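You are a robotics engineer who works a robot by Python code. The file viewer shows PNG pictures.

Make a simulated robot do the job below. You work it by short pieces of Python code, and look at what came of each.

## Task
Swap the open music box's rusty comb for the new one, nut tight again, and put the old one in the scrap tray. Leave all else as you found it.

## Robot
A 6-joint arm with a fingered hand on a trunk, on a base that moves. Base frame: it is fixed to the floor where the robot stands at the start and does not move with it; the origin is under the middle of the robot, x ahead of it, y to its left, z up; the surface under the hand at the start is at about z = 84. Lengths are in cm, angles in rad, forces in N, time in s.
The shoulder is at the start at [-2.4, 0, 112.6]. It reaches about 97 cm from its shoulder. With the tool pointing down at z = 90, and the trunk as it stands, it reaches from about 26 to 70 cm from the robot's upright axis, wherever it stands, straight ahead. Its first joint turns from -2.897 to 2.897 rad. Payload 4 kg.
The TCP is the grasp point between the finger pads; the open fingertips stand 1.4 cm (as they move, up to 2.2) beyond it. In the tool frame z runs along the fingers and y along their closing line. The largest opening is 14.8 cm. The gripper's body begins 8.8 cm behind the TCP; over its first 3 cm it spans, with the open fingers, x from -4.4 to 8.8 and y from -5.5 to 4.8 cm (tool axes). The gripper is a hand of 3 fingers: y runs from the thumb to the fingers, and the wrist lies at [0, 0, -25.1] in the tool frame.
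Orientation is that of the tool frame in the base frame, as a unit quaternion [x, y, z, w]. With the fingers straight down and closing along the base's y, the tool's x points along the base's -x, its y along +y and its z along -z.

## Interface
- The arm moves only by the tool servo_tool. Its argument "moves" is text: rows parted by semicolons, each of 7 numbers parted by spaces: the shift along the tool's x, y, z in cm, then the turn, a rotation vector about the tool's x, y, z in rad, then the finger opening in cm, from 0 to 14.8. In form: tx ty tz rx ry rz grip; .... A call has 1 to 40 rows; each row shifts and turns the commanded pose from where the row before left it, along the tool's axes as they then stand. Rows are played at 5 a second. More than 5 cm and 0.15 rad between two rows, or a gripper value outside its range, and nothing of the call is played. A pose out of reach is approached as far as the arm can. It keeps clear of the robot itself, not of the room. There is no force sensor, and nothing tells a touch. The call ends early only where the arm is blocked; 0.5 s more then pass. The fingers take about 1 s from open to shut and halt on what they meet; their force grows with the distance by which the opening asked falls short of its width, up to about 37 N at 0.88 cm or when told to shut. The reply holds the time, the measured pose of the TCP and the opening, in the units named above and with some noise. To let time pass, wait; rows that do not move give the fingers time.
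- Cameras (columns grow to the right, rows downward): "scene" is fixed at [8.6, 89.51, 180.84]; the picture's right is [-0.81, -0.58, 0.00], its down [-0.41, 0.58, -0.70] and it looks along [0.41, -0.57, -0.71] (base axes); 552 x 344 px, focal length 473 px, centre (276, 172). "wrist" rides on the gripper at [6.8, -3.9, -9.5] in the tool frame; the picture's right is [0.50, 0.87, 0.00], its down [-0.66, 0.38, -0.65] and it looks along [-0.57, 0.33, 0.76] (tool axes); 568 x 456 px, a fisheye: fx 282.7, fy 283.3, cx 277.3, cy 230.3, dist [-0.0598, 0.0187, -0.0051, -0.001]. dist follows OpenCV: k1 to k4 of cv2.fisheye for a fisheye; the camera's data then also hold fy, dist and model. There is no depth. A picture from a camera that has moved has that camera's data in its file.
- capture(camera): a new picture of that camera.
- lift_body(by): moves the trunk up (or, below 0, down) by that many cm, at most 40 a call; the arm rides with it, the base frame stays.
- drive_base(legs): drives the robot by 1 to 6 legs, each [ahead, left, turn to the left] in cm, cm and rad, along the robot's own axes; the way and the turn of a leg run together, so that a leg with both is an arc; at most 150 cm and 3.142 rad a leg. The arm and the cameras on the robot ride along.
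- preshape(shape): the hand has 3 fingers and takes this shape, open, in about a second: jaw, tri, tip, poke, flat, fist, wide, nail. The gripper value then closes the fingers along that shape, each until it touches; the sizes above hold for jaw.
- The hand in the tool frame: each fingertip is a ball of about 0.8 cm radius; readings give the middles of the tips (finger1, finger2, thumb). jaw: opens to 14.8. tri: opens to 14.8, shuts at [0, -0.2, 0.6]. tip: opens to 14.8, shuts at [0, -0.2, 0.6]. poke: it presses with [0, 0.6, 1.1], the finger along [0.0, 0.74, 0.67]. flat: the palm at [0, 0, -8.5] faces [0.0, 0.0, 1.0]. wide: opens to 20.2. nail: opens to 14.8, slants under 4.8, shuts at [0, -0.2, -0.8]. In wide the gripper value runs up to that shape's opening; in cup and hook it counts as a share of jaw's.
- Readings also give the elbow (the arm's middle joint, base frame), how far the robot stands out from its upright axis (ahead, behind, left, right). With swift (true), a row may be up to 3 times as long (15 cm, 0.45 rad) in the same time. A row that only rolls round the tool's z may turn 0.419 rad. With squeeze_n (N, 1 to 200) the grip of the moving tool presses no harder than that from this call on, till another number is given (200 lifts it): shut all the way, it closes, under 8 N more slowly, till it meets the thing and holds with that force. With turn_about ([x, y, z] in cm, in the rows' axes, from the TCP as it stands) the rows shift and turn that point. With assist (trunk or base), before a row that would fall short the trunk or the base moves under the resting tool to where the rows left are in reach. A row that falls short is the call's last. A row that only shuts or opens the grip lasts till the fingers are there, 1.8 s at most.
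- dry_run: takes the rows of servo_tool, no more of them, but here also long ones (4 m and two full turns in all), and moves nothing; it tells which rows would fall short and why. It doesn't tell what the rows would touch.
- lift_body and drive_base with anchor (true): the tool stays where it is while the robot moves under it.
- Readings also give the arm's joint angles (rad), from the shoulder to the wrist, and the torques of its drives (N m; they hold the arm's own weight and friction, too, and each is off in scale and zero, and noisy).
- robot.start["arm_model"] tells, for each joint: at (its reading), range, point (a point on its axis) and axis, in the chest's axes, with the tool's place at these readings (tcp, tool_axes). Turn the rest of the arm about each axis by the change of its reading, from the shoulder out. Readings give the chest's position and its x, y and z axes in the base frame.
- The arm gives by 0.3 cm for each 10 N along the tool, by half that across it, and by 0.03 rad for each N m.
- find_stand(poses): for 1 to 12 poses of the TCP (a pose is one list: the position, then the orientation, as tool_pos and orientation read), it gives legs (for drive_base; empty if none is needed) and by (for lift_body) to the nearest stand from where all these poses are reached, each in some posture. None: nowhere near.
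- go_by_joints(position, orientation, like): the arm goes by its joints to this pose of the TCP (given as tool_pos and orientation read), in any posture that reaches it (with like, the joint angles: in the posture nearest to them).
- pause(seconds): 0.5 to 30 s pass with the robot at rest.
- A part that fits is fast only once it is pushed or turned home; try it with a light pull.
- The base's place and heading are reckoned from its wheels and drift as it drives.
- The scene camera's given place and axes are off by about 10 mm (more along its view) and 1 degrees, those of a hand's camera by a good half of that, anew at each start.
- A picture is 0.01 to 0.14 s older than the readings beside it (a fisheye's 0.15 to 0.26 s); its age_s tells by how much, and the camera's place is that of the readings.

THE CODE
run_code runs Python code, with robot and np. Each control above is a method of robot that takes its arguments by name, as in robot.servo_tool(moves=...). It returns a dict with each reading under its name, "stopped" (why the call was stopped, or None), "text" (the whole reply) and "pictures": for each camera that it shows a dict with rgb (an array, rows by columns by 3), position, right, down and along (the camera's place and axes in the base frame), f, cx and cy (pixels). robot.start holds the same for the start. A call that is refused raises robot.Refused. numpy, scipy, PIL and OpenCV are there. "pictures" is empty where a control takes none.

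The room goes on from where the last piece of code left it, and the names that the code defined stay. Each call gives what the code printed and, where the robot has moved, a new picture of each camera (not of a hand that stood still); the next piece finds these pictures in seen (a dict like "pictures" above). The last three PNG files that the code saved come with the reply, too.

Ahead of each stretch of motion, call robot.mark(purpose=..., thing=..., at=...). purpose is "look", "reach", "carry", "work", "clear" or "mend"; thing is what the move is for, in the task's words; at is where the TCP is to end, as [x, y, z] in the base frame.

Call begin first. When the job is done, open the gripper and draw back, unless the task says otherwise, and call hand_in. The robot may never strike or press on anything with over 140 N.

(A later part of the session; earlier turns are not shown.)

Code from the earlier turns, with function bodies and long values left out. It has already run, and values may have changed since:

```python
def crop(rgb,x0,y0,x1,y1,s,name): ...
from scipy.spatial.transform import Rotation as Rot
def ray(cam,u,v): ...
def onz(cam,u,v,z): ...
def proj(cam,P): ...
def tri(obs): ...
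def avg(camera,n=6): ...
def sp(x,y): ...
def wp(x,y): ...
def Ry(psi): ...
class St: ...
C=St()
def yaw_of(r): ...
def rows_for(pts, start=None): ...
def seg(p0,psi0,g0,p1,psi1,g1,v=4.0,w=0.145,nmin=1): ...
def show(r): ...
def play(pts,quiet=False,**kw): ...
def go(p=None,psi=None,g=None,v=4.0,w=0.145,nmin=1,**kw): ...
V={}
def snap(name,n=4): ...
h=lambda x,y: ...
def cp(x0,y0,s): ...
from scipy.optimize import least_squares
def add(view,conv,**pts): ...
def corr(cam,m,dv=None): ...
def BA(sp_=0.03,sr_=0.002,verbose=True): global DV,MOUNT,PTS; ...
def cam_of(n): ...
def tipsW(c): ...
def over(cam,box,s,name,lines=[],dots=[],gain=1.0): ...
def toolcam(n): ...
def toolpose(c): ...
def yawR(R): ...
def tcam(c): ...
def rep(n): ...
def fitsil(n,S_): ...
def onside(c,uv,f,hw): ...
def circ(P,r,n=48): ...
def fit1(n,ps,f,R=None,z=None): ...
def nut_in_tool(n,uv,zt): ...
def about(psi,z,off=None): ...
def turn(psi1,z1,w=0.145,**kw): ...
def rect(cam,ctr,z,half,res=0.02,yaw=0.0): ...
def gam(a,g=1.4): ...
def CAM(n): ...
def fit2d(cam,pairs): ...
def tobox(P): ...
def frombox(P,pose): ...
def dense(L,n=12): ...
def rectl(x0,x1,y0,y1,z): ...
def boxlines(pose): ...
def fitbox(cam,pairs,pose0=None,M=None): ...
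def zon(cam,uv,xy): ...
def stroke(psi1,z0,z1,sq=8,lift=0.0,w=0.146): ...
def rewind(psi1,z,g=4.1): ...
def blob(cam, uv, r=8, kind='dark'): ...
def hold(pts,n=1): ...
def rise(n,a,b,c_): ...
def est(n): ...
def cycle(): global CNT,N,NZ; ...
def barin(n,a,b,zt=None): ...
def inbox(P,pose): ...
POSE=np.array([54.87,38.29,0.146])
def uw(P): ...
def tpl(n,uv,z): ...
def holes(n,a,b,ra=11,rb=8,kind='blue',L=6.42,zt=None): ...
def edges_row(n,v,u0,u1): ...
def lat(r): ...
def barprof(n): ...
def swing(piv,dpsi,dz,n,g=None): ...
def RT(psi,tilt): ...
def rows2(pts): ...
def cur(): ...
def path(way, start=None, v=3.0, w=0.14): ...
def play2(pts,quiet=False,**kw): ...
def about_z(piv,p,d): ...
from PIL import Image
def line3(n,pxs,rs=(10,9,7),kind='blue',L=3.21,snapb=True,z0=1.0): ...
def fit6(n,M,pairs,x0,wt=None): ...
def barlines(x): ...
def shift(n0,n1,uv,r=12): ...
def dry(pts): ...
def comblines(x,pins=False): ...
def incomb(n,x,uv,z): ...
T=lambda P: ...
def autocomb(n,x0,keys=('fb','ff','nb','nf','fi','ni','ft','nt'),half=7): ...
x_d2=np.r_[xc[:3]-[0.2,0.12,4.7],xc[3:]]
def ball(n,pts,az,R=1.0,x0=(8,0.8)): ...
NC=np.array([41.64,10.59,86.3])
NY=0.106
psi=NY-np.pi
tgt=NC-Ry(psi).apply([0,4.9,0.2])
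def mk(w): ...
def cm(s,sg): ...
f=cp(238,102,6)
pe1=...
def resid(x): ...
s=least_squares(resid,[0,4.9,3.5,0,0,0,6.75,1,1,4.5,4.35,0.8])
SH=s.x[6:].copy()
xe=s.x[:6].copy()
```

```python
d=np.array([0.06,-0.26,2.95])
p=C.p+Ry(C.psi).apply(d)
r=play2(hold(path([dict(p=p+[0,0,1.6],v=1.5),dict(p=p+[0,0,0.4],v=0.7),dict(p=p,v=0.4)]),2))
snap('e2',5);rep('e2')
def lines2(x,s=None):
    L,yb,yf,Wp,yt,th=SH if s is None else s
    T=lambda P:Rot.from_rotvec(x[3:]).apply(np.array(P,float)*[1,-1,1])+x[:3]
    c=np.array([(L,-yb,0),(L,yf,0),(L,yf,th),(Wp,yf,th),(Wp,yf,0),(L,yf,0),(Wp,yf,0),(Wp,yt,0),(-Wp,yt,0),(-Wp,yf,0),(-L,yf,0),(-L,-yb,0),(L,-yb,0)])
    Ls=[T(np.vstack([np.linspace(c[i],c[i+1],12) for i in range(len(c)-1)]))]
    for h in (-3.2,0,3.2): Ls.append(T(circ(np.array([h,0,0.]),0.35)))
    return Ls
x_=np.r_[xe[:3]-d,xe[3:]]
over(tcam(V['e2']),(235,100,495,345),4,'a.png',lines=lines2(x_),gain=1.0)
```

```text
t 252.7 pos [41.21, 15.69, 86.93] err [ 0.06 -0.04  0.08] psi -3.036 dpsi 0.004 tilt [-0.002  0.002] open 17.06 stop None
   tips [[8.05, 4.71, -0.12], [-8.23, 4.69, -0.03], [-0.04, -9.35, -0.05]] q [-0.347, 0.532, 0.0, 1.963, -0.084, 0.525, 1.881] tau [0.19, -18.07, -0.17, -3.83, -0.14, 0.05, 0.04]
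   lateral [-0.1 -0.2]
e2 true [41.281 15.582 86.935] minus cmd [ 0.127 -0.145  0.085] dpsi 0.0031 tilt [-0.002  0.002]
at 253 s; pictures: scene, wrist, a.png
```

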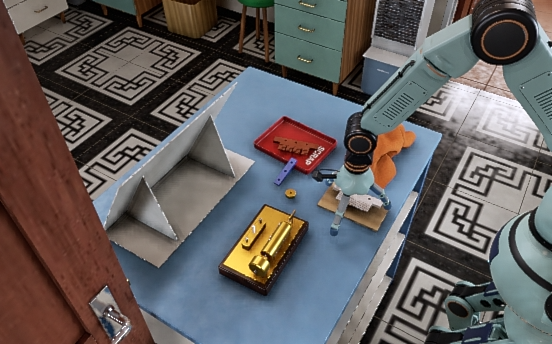

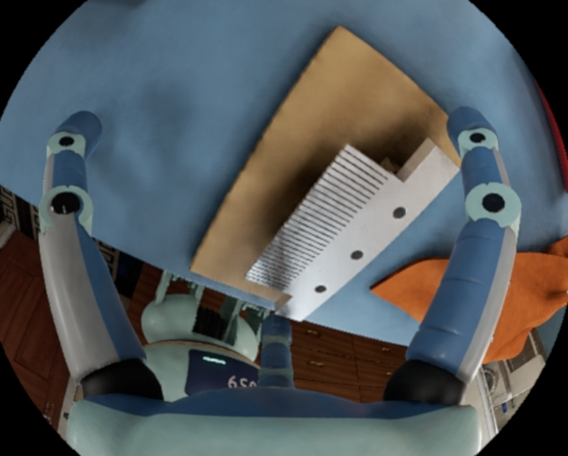

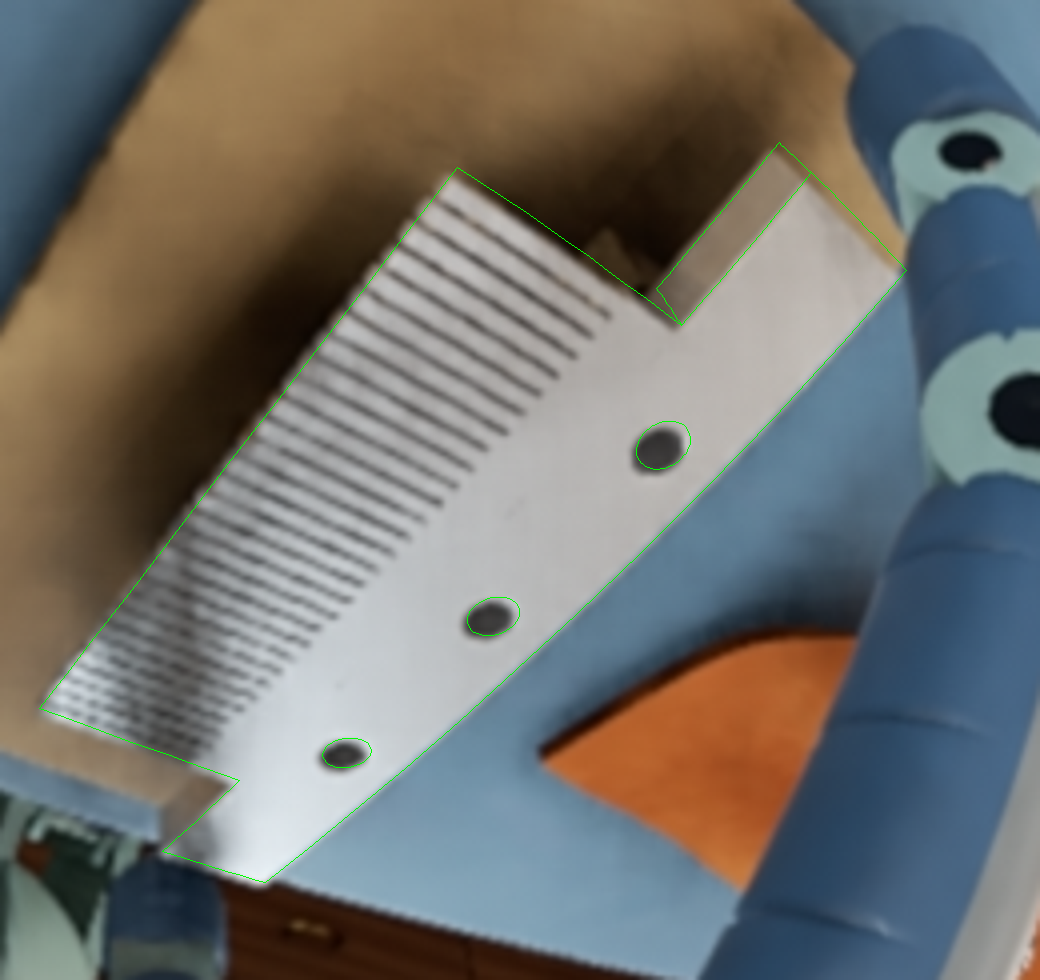

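```python
M2=cm(SH,-1)
f=cp(235,100,4)
hs=[blob(V['e2'],f(*q),r_,'dark') for q,r_ in [((659,451),10),((490,619),9),((343,755),8)]];print(hs)
xe2=fit6('e2',M2,{'hf':hs[0],'hm':hs[1],'hn':hs[2],'fb':f(900,279),'ff':f(803,183),'ffb':f(776,152),'fi':f(677,329),'ft':f(455,175),'nt':f(43,715),'ni':f(230,787),'nf':f(162,855),'nb':f(264,887)},x_)
```

```text
[array([398.834, 212.351]), array([356.427, 254.659]), array([320.043, 288.641])]
e2 pos [-0.132  4.949  0.302] rot [-0.011 -0.004  0.003] 
  sd [0.01  0.015 0.018 0.006 0.003 0.002] 
  res [ 0.3  0.1  0.5  0.3  0.4  0.3 -0.3 -0.2  0.6 -0.4 -0.8 -0.1 -0.2  0.8
  0.   0.2 -1.2 -0.5  1.7 -0.7 -0.6  0.2 -0.5 -0.1]
at 253 s; pictures: none, as the robot has not moved
```

```python
p=C.p+Ry(C.psi).apply([-0.1,0.03,0.05])
r=play2([(p,C.psi,C.tilt,17.2),(p,C.psi,C.tilt,0.0)],squeeze_n=12)
snap('e3',5);rep('e3')
over(tcam(V['e3']),(215,80,495,345),4,'a.png',gain=1.0)
```

```text
t 258.0 pos [41.06, 15.71, 87.01] err [0.   0.02 0.21] psi -3.036 dpsi 0.004 tilt [-0.002 -0.   ] open 14.21 stop None
   tips [[7.45, 3.78, 0.43], [-7.37, 3.67, 0.55], [0.03, -6.82, 0.94]] q [-0.349, 0.531, 0.0, 1.967, -0.089, 0.524, 1.885] tau [-0.86, -16.25, -0.24, -3.85, 0.05, 0.06, 0.07]
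   lateral [ 0.2 -0.9]
e3 true [41.094 15.506 86.947] minus cmd [ 0.037 -0.181  0.147] dpsi 0.0041 tilt [-0.002 -0.001]
at 258 s; pictures: scene, wrist, a.png
```

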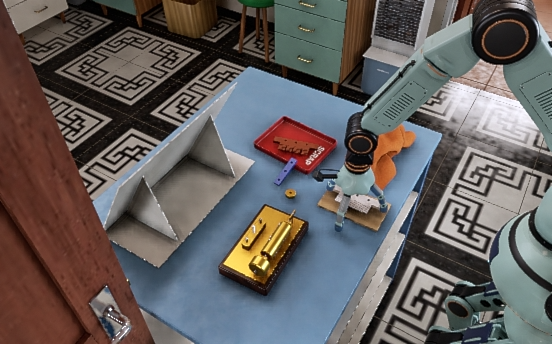

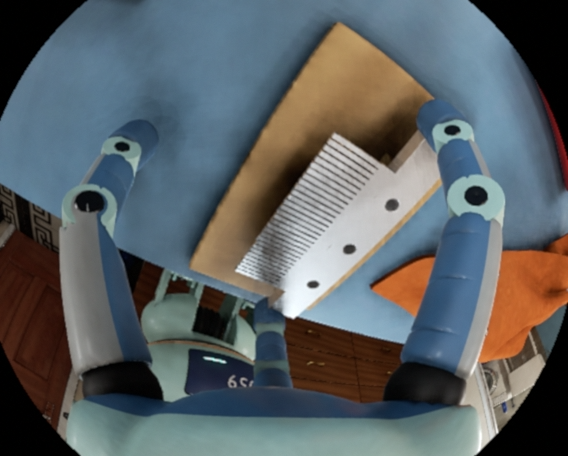

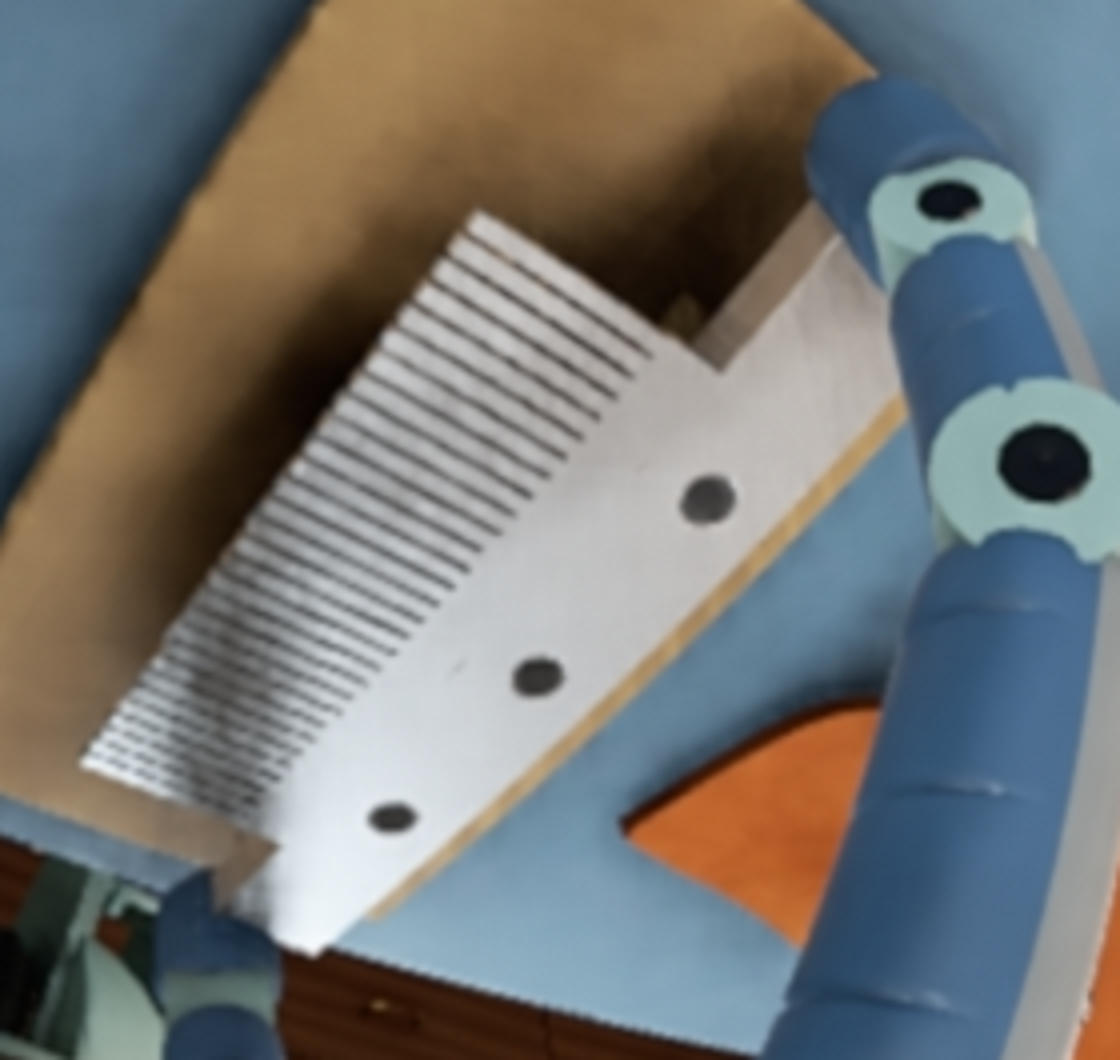

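```python
from scipy.ndimage import map_coordinates,gaussian_filter
def refine(n,x0,edges,holes_,hr=(10,9,8),rng=2.5,it=3,ch=None,verbose=True,kind='dark'):
    tc=tcam(V[n]);im=V[n]['rgb'].astype(float);g=gaussian_filter(im[...,2] if ch is None else ch(im),0.6);x=np.array(x0,float)
    T=lambda x,P:Rot.from_rotvec(x[3:]).apply(P)+x[:3]
    for k in range(it):
        Ps=[];Q=[];Nn=[]
        for a,b in edges:
            a=np.array(a,float);b=np.array(b,float);m=max(3,int(np.linalg.norm(b-a)/0.15))
            P=np.linspace(a,b,m);u=proj(tc,T(x,P));t=proj(tc,T(x,P+(b-a)*1e-3))-u;t/=np.linalg.norm(t,axis=1)[:,None];nn=np.c_[-t[:,1],t[:,0]]
            s_=np.arange(-rng,rng+.01,0.1)
            prof=map_coordinates(g,[u[:,1,None]+nn[:,1,None]*s_,u[:,0,None]+nn[:,0,None]*s_],order=3)
            d=np.abs(np.gradient(prof,axis=1))*10;j=d.argmax(1);ok=(d.max(1)>6)&(j>1)&(j<len(s_)-2)
            Ps.append(P[ok]);Q.append((u+nn*s_[j][:,None])[ok]);Nn.append(nn[ok])
        Ps,Q,Nn=map(np.vstack,(Ps,Q,Nn));H=np.array(holes_,float)
        hq=np.array([blob(V[n],u,r_,kind) for u,r_ in zip(proj(tc,T(x,H)),hr)])
        s=least_squares(lambda x:np.r_[((proj(tc,T(x,Ps))-Q)*Nn).sum(1),4*(proj(tc,T(x,H))-hq).ravel()],x,loss='soft_l1',f_scale=0.5);x=s.x
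    if verbose: print(n,'pos',x[:3],'rot',x[3:],'n',len(Ps),'rms %.2f'%np.std(s.fun[:-2*len(H)]),'holes',(s.fun[-2*len(H):]/4).round(2))
    return x
L_,yb_,yf_,Wp_,yt_,th_=6.76,1.0,1.0,4.5,4.24,0.8
E2=[((-6.3,yb_,0),(5.5,yb_,0)),((Wp_,-1.3,0),(Wp_,-4.0,0)),((-Wp_,-1.3,0),(-Wp_,-4.0,0)),((4.8,-yf_,0),(6.2,-yf_,0)),((-4.7,-yf_,0),(-5.8,-yf_,0)),((-4.3,-yt_,0),(4.3,-yt_,0))]
H2=[(3.2,0,0),(0,0,0),(-3.2,0,0)]
refine('e1',xe,E2,H2,hr=(9,8,7));refine('e2',xe2,E2,H2)
f=cp(215,80,4)
xe3=fit6('e3',M2,{'hf':f(708,499),'hm':f(538,677),'hn':f(392,818),'fi':f(721,373),'ft':f(477,210),'nt':f(80,766),'ni':f(280,845),'nb':f(316,956)},xe2);xe3=refine('e3',xe3,E2,H2)
robot.mark(purpose='carry',thing='new comb, to the music box',at=[50.6,37.7,90.2])
p=C.p+[0,0,1.3]
r=play2(hold(path([dict(p=p,v=0.35)]),3))
snap('e4',5);rep('e4')
xe4=refine('e4',xe3,E2,H2,rng=4)
over(tcam(V['e4']),(215,80,495,345),4,'a.png',lines=lines2(xe4),gain=1.0)
```

```text
e1 pos [0.058 4.626 3.181] rot [-0.013  0.008 -0.005] n 187 rms 0.23 holes [-0.08  0.01  0.04  0.19  0.04  0.17]
e2 pos [-0.111  4.885  0.258] rot [-0.013  0.007 -0.004] n 186 rms 0.49 holes [-0.01  0.07  0.04  0.25  0.09  0.01]
e3 pos [0.002 4.254 0.27 ] rot [-0.039  0.005 -0.008] 
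  sd [0.019 0.021 0.031 0.006 0.005 0.002] 
  res [-0.3  0.2 -0.4  0.3 -0.1  0.3 -0.2  0.   0.3 -0.5 -0.2  0.1  0.9  0.1
 -0.1 -0.5]
e3 pos [-0.006  4.276  0.295] rot [-0.044  0.008 -0.008] n 183 rms 0.36 holes [-0.04  0.08 -0.07  0.17  0.03  0.06]
t 259.9 pos [41.12, 15.83, 88.14] err [0.06 0.14 0.04] psi -3.036 dpsi 0.002 tilt [-0.     0.004] open 14.17 stop None
   tips [[7.43, 3.48, 0.54], [-7.33, 3.59, 0.5], [0.03, -6.82, 0.94]] q [-0.349, 0.504, 0.0, 1.969, -0.077, 0.546, 1.874] tau [-0.32, -18.5, -0.26, -4.45, -0.1, 0.15, 0.02]
   lateral [ 0.4 -0.2]
e4 true [41.075 15.651 87.993] minus cmd [ 0.017 -0.036 -0.107] dpsi 0.0026 tilt [-0.002  0.003]
e4 pos [-0.025  4.135  0.438] rot [ 0.03   0.007 -0.01 ] n 186 rms 0.52 holes [-0.02  0.08 -0.01  0.14  0.2  -0.04]
at 260 s; pictures: scene, wrist, a.png
```

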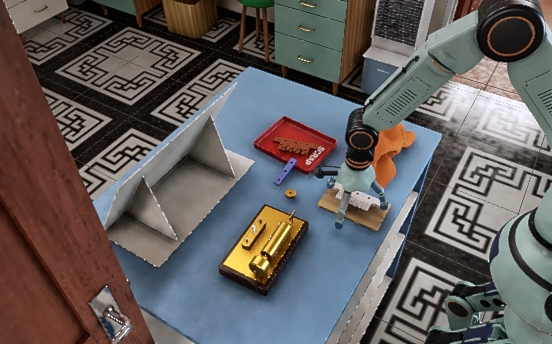

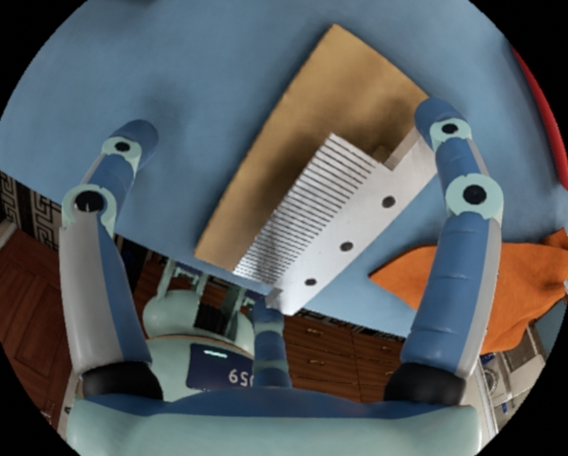

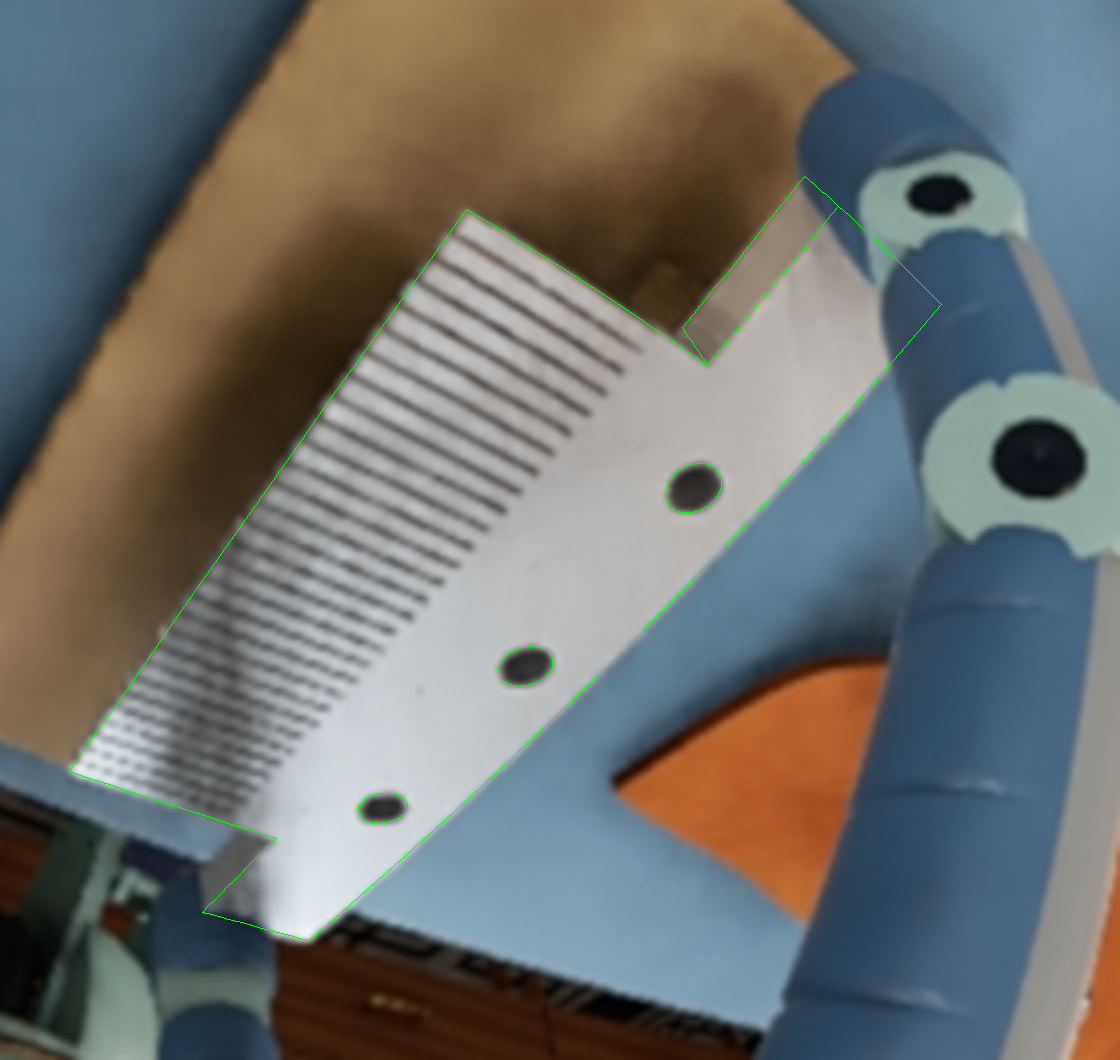

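```python
psi=-1.435
A_=frombox([3.8-4.135,0,0],POSE);A_[2]=94.6;print(A_)
p0=C.p.copy()
way=[dict(p=p0+[0.3,0.6,2.0],psi=C.psi+0.06,v=1.2),dict(p=[43,20,93.5],psi=-2.72,v=2.2,w=0.11),dict(p=[46.5,26.5,96],psi=-2.25,v=2.4,w=0.12),dict(p=[52.5,35,96],psi=-1.65,v=2.4,w=0.12),
     dict(p=A_+[-0.2,-0.7,0.5],psi=psi-0.04,v=1.6,w=0.09),dict(p=A_,psi=psi,v=0.5)]
pts=hold(path(way),3);dry(pts);r=play2(pts)
snap('e5',6);rep('e5')
xe5=refine('e5',xe4,E2,H2,rng=3)
Image.fromarray(gam(V['e5']['rgb'],1.2)).resize((1136,912),Image.BICUBIC).save('a.png')
over(tcam(V['e5']),(200,110,360,290),6,'b.png',gain=1.2)
```

```text
[54.539 38.241 94.6  ]
every row is in reach
fingertips at the last pose, as now bent (base frame): [[56.9, 46.1, 94.1], [59.0, 31.4, 94.1], [47.7, 37.3, 93.7]]
t 266.9 pos [54.55, 38.34, 94.59] err [ 0.01  0.1  -0.01] psi -1.435 dpsi 0.001 tilt [-0.006 -0.   ] open 14.17 stop None
   tips [[7.43, 3.48, 0.54], [-7.33, 3.59, 0.5], [0.03, -6.82, 0.94]] q [-0.604, 0.965, 0.0, 0.826, -0.077, 1.248, 0.487] tau [-1.05, -27.81, -0.24, -7.7, -0.16, 0.02, 0.05]
   lateral [-0.2 -0.2]
e5 true [54.567 38.109 94.537] minus cmd [ 0.029 -0.132 -0.063] dpsi 0.0023 tilt [-0.005 -0.001]
e5 pos [-0.137  4.263  0.667] rot [-0.019 -0.005  0.001] n 183 rms 0.55 holes [-0.5   0.59 -0.05  0.17  0.22 -0.19]
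at 267 s; pictures: scene, wrist, a.png, b.png
```

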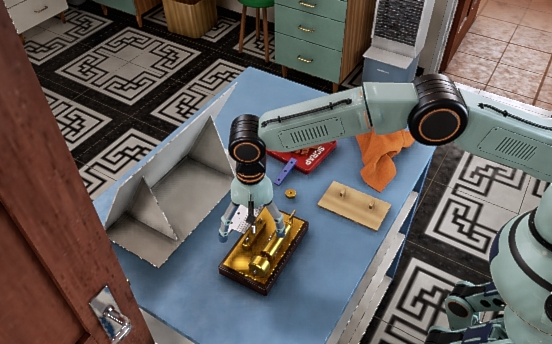

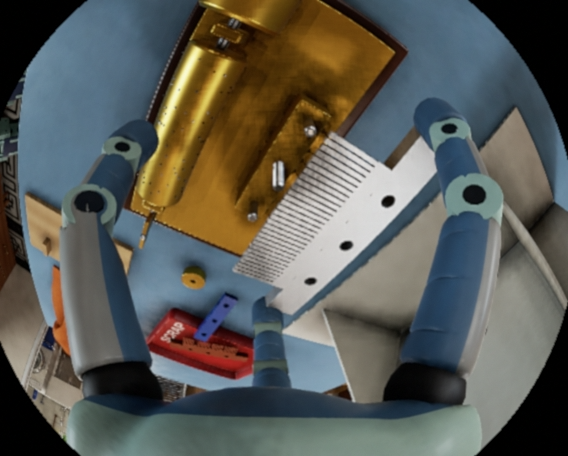

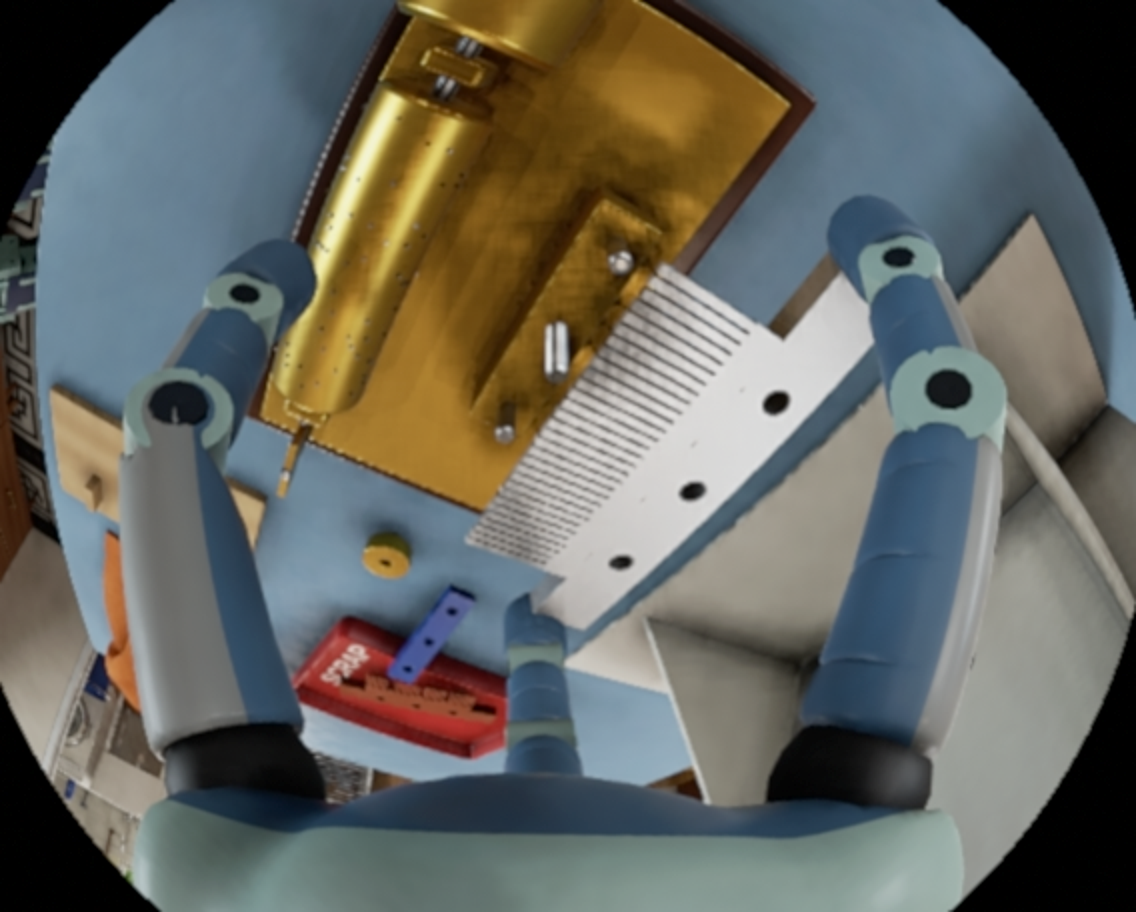

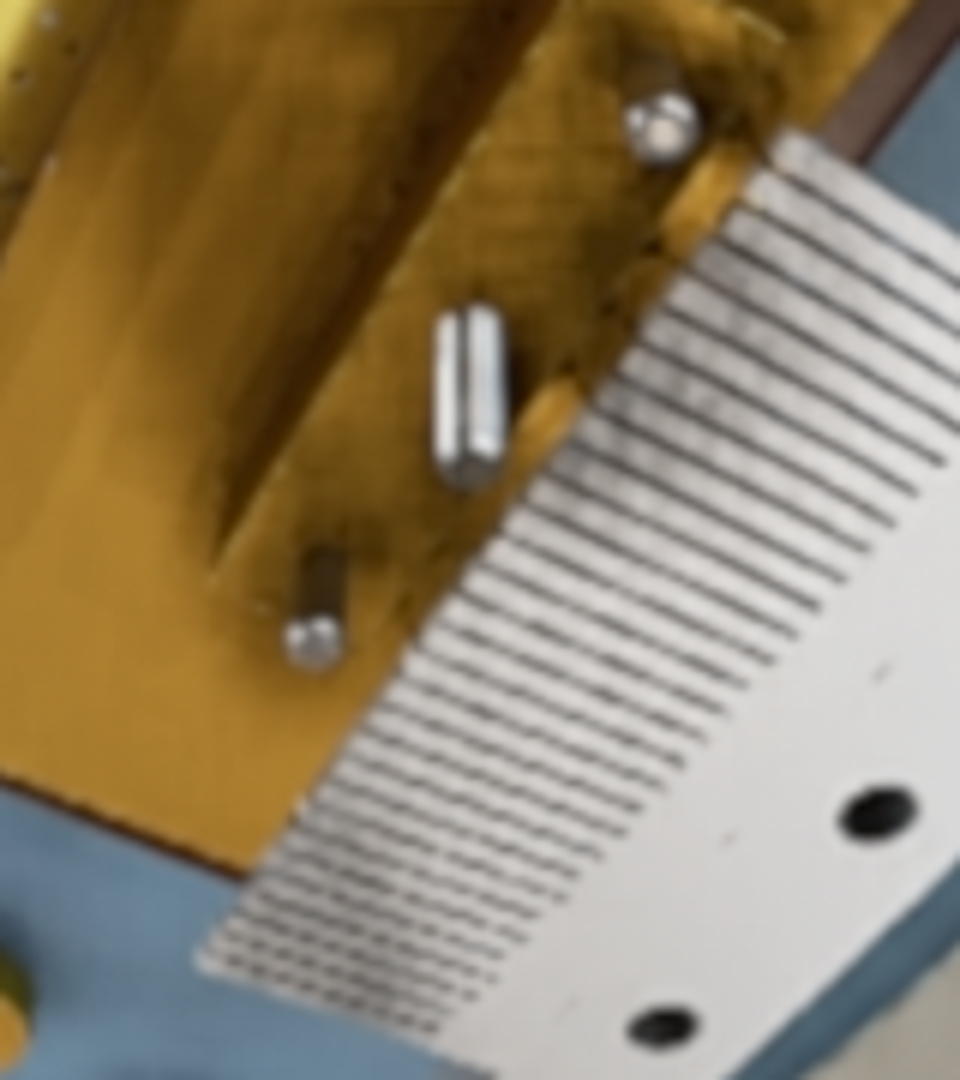

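```python
for n in ('e4','e5'):
    print(n,[blob(V[n],u,r_,'dark').round(2) for u,r_ in zip(proj(tcam(V[n]),Rot.from_rotvec(xe4[3:]).apply(np.array(H2,float))+xe4[:3]),(10,9,8))])
over(tcam(V['e5']),(222,115,447,325),5,'a.png',lines=lines2(xe4,(6.76,1,1,4.5,4.24,0.8)),gain=1.0)
over(tcam(V['e4']),(222,115,447,325),5,'b.png',lines=lines2(xe4,(6.76,1,1,4.5,4.24,0.8)),gain=1.0)
over(tcam(V['e5']),(235,110,335,230),9,'c.png',gain=1.5)
```

```text
e4 [array([388.11, 201.63]), array([346.08, 246.18]), array([310.25, 281.74])]
e5 [array([387.69, 200.97]), array([345.84, 245.26]), array([310.13, 280.84])]
at 267 s; pictures: a.png, b.png, c.png
```

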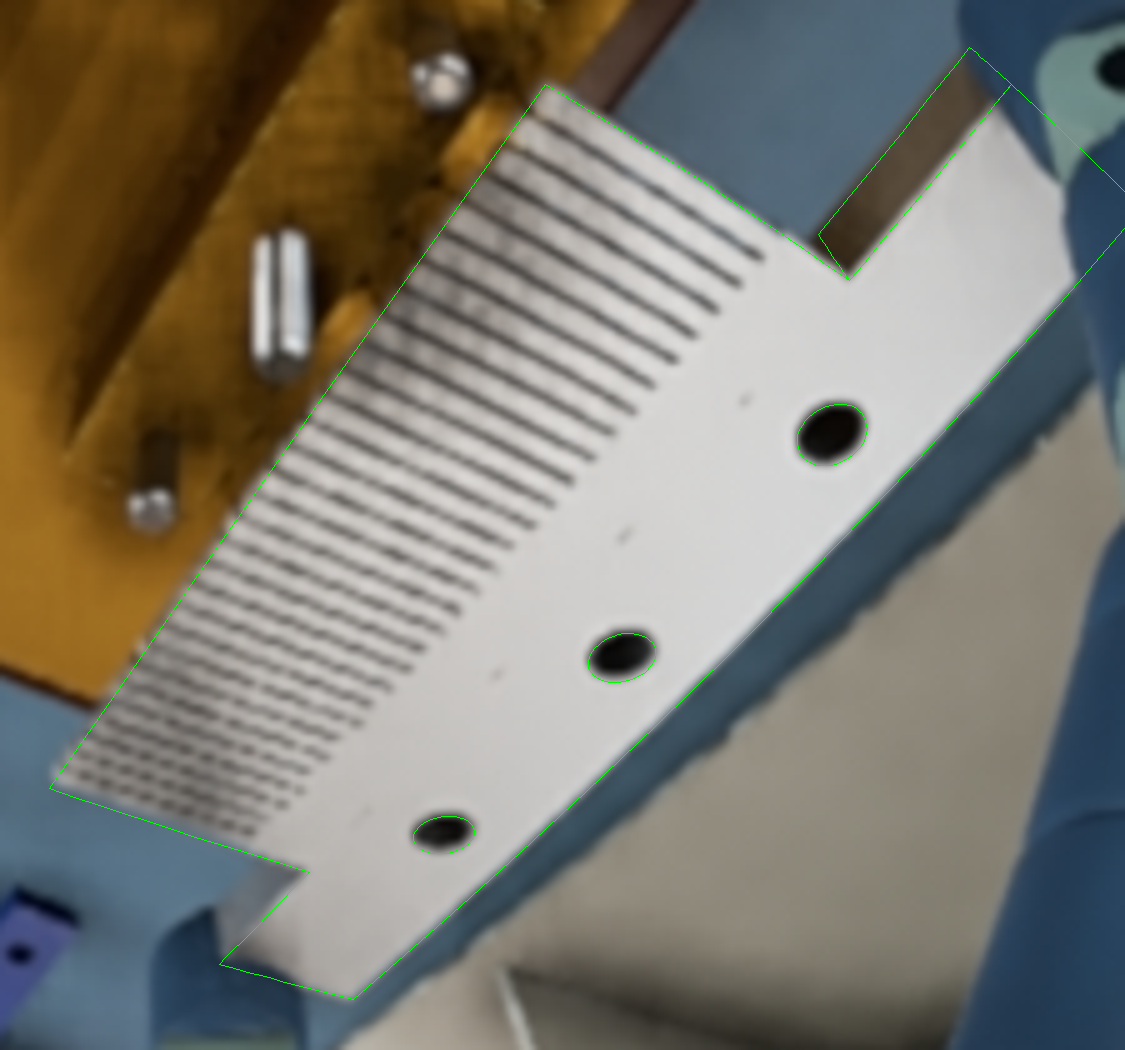

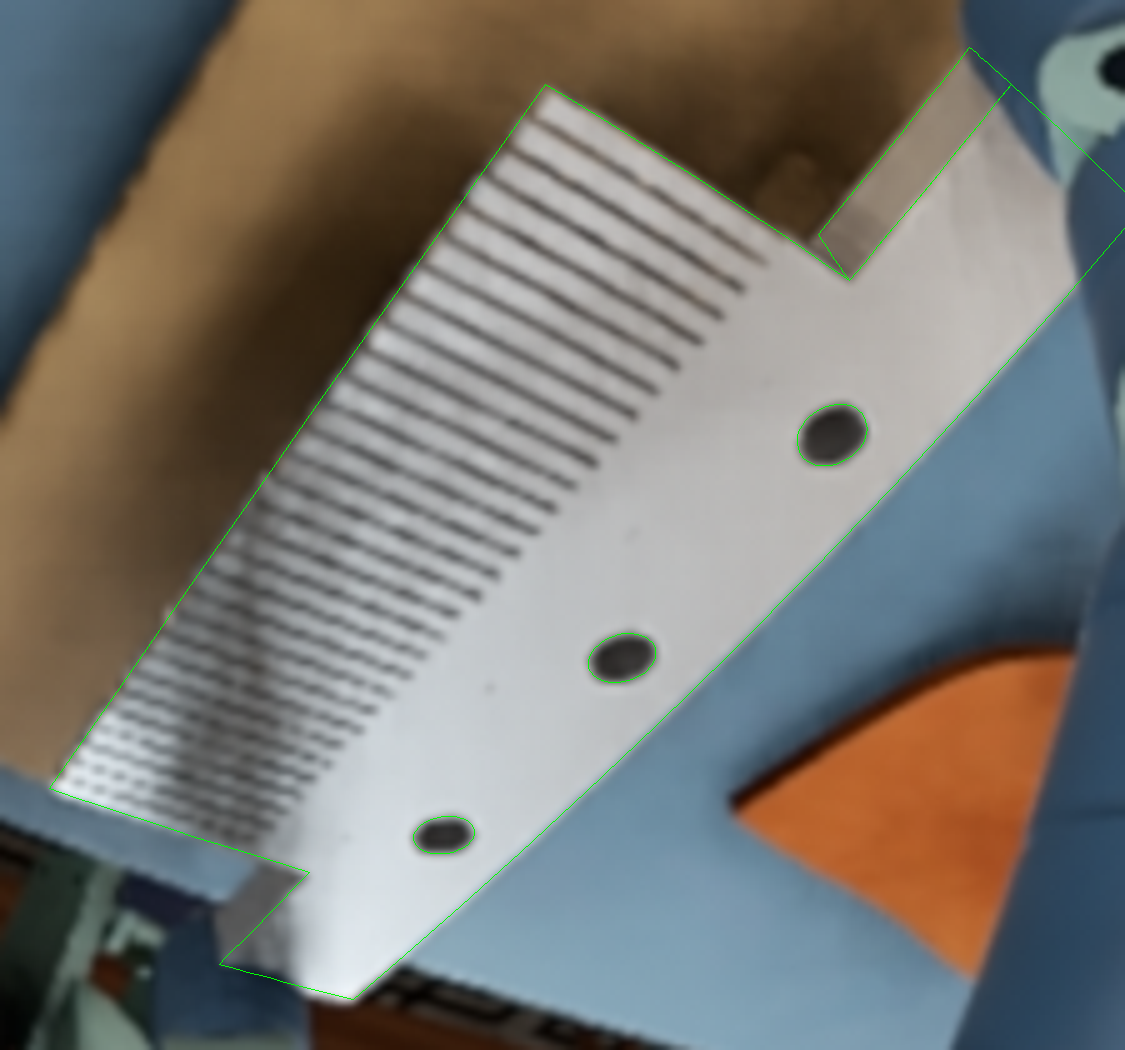

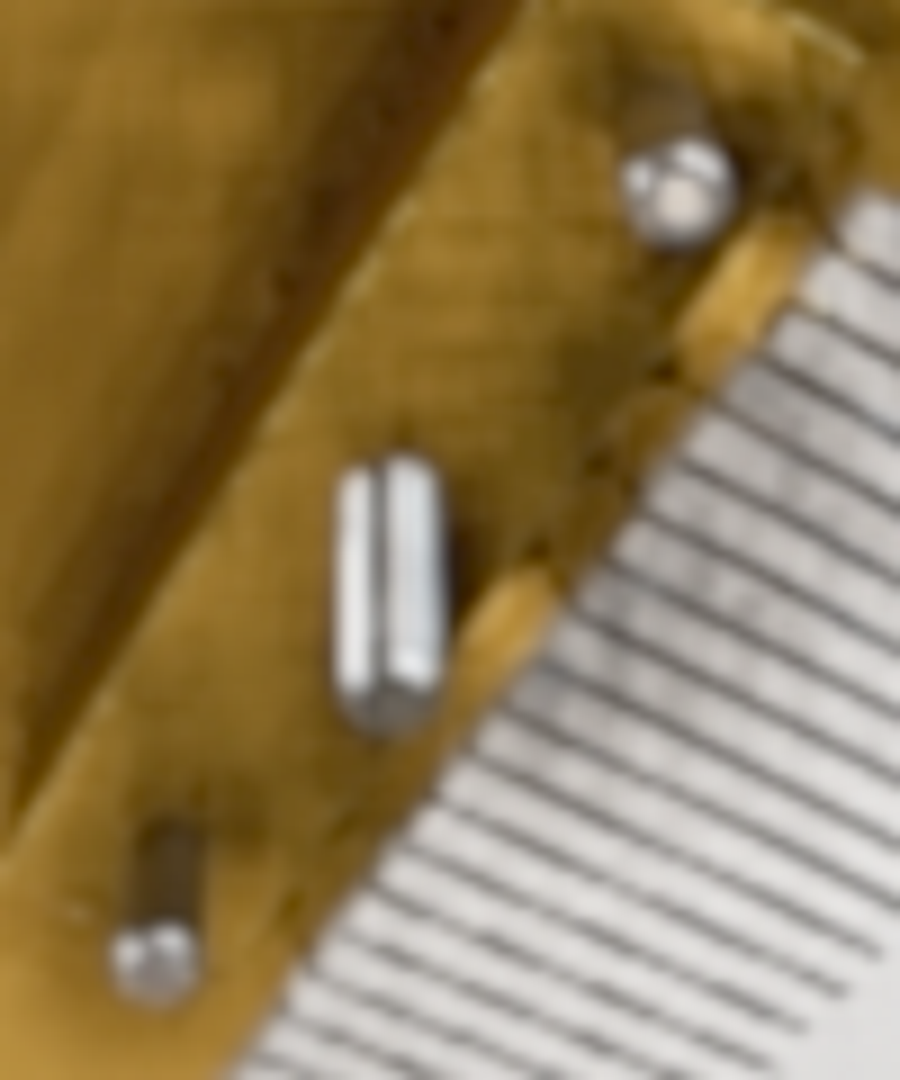

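```python
f=cp(235,110,9)
zt=est('e5')[2];print('tcp z',zt)
pf,pn,st=f(680,200),f(158,968),f(388,703)
for z in (zt-90.6,):
    A,B=tpl('e5',pf,z),tpl('e5',pn,z);print('pins',A,B,(A+B)/2,np.linalg.norm(A-B),np.arctan2(*(A-B)[[1,0]]))
print('stud top',tpl('e5',st,zt-91.55),'base',tpl('e5',f(392,502),zt-89.03))
# the same features in the earlier views, against the old comb's holes
f2=cp(205,65,4)
print('d2 pins in comb',incomb('d2',x_d2,f2(520,430),-0.77),incomb('d2',x_d2,f2(208,823),-0.77),incomb('d2',x_d2,f2(348,718),-1.72))
def refine_c(n,x0,edges,holes_,xfix,hr=(10,9,8),rng=2.5):
    tc=tcam(V[n]);im=V[n]['rgb'].astype(float);g=gaussian_filter(im[...,2],0.6);x=np.array(x0,float)
    T=lambda x,P:Rot.from_rotvec(x[3:]).apply(P)+x[:3]
    for k in range(3):
        Ps=[];Q=[];Nn=[];ids=[]
        for i,(a,b) in enumerate(edges):
            a=np.array(a,float);b=np.array(b,float);m=max(3,int(np.linalg.norm(b-a)/0.15))
            P=np.linspace(a,b,m);u=proj(tc,T(x,P));t=proj(tc,T(x,P+(b-a)*1e-3))-u;t/=np.linalg.norm(t,axis=1)[:,None];nn=np.c_[-t[:,1],t[:,0]]
            s_=np.arange(-rng,rng+.01,0.1)
            prof=map_coordinates(g,[u[:,1,None]+nn[:,1,None]*s_,u[:,0,None]+nn[:,0,None]*s_],order=3)
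            d=np.abs(np.gradient(prof,axis=1))*10;j=d.argmax(1);ok=(d.max(1)>6)&(j>1)&(j<len(s_)-2)
            Ps.append(P[ok]);Q.append((u+nn*s_[j][:,None])[ok]);Nn.append(nn[ok]);ids+=[i]*ok.sum()
        Ps,Q,Nn=map(np.vstack,(Ps,Q,Nn));H=np.array(holes_,float);ids=np.array(ids)
        hq=np.array([blob(V[n],u,r_,'dark') for u,r_ in zip(proj(tc,T(x,H)),hr)])
        s=least_squares(lambda x:np.r_[((proj(tc,T(x,Ps))-Q)*Nn).sum(1),8*(proj(tc,T(x,H))-hq).ravel(),1000*(x[0]-xfix)],x);x=s.x
    print(n,x[:3],x[3:],'edges',[round(s.fun[:len(ids)][ids==i].mean(),2) for i in range(len(edges))],'holes',(s.fun[-7:-1]/8).round(2));return x
for xf in (0.03,-0.03,-0.09):
    refine_c('e4',xe4,E2,H2,xf);refine_c('e5',xe4,E2,H2,xf)
```

```text
tcp z 94.56327041266312
pins [3.03  0.31  3.963] [-3.315  0.309  3.963] [-0.142  0.31   3.963] 6.34486134944675 0.00018893096391640608
stud top [-0.208  0.294  3.013] base [-0.194  0.328  5.533]
d2 pins in comb [ 3.161  0.016 -0.77 ] [-3.194  0.001 -0.77 ] [-0.09   0.033 -1.72 ]
e4 [0.03  4.069 0.355] [ 0.046  0.016 -0.016] edges [np.float64(-0.13), np.float64(0.13), np.float64(-0.53), np.float64(0.06), np.float64(0.04), np.float64(-0.16)] holes [ 0.28 -0.11 -0.02  0.14  0.14 -0.08]
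e5 [0.03  4.068 0.411] [ 0.041  0.017 -0.015] edges [np.float64(-0.29), np.float64(0.3), np.float64(-0.44), np.float64(0.23), np.float64(-0.22), np.float64(-0.16)] holes [ 0.39 -0.11 -0.    0.27  0.1  -0.02]
e4 [-0.03   4.142  0.45 ] [ 0.027  0.005 -0.008] edges [np.float64(-0.05), np.float64(0.26), np.float64(-0.31), np.float64(-0.07), np.float64(0.15), np.float64(-0.06)] holes [-0.01  0.05 -0.01  0.07  0.14 -0.08]
e5 [-0.03   4.15   0.519] [ 0.009  0.008 -0.007] edges [np.float64(-0.08), np.float64(0.63), np.float64(-0.84), np.float64(0.08), np.float64(0.15), np.float64(-0.28)] holes [ 0.18  0.06  0.09  0.09  0.2  -0.23]
e4 [-0.09  4.21  0.54] [ 0.011 -0.007 -0.   ] edges [np.float64(-0.02), np.float64(0.31), np.float64(0.27), np.float64(-0.25), np.float64(0.2), np.float64(0.17)] holes [-0.33  0.2  -0.06  0.05  0.07  0.02]
e5 [-0.09   4.217  0.608] [-0.006 -0.003 -0.   ] edges [np.float64(-0.06), np.float64(0.61), np.float64(-0.3), np.float64(-0.11), np.float64(0.11), np.float64(-0.07)] holes [-0.17  0.21  0.05  0.08  0.18 -0.11]
at 267 s; pictures: none, as the robot has not moved
```

```python
xcomb=np.array([-0.04,4.16,0.53,0.01,0.005,-0.007])
xpin=np.array([-0.17,0.32,4.73,-0.005,0,0.0])   # frame of the seated comb's top, in the tool frame
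d=np.array([-0.13+0.029,-3.84,1.35])
p=C.p+Ry(C.psi).apply(d);psi=C.psi-0.007
r=play2(hold(path([dict(p=p+[0.4,0.06,0.9],psi=psi,v=1.3),dict(p=p+[0,0,0.5],v=0.5),dict(p=p,v=0.25)]),3))
snap('e6',6);rep('e6')
def platelines(x):
    T=lambda P:Rot.from_rotvec(x[3:]).apply(np.array(P,float))+x[:3]
    c=np.array([(10.03,2.48,2.98),(-10.03,2.48,2.98),(-10.03,-8.66,2.98),(10.03,-8.66,2.98),(10.03,2.48,2.98)])
    Ls=[T(np.vstack([np.linspace(c[i],c[i+1],20) for i in range(4)]))]
    for k in [(3.2,0,-.77),(-3.2,0,-.77),(0,0,-1.72)]: Ls.append(T(circ(np.array(k),0.25)))
    return Ls
over(tcam(V['e5']),(100,0,500,340),3,'a.png',lines=platelines(xpin),gain=1.3)
Rm=Rot.from_rotvec([0,0,0.007]).inv();xp6=np.r_[Rm.apply(xpin[:3]-d),xpin[3:]+[0,0,-0.007]]
over(tcam(V['e6']),(100,0,500,340),3,'b.png',lines=platelines(xp6),gain=1.3)
```

```text
t 271.4 pos [50.69, 37.66, 93.16] err [-0.06  0.04 -0.09] psi -1.442 dpsi 0.003 tilt [-0.002  0.001] open 14.17 stop None
   tips [[7.43, 3.48, 0.54], [-7.33, 3.59, 0.5], [0.03, -6.82, 0.94]] q [-0.627, 0.852, 0.0, 1.101, -0.084, 1.086, 0.531] tau [-1.65, -26.15, -0.52, -7.4, -0.15, 0.08, -0.03]
   lateral [ 0.  -0.1]
e6 true [50.711 37.66  93.105] minus cmd [-0.037  0.039 -0.145] dpsi 0.0028 tilt [-0.002  0.002]
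at 272 s; pictures: scene, wrist, a.png, b.png
```

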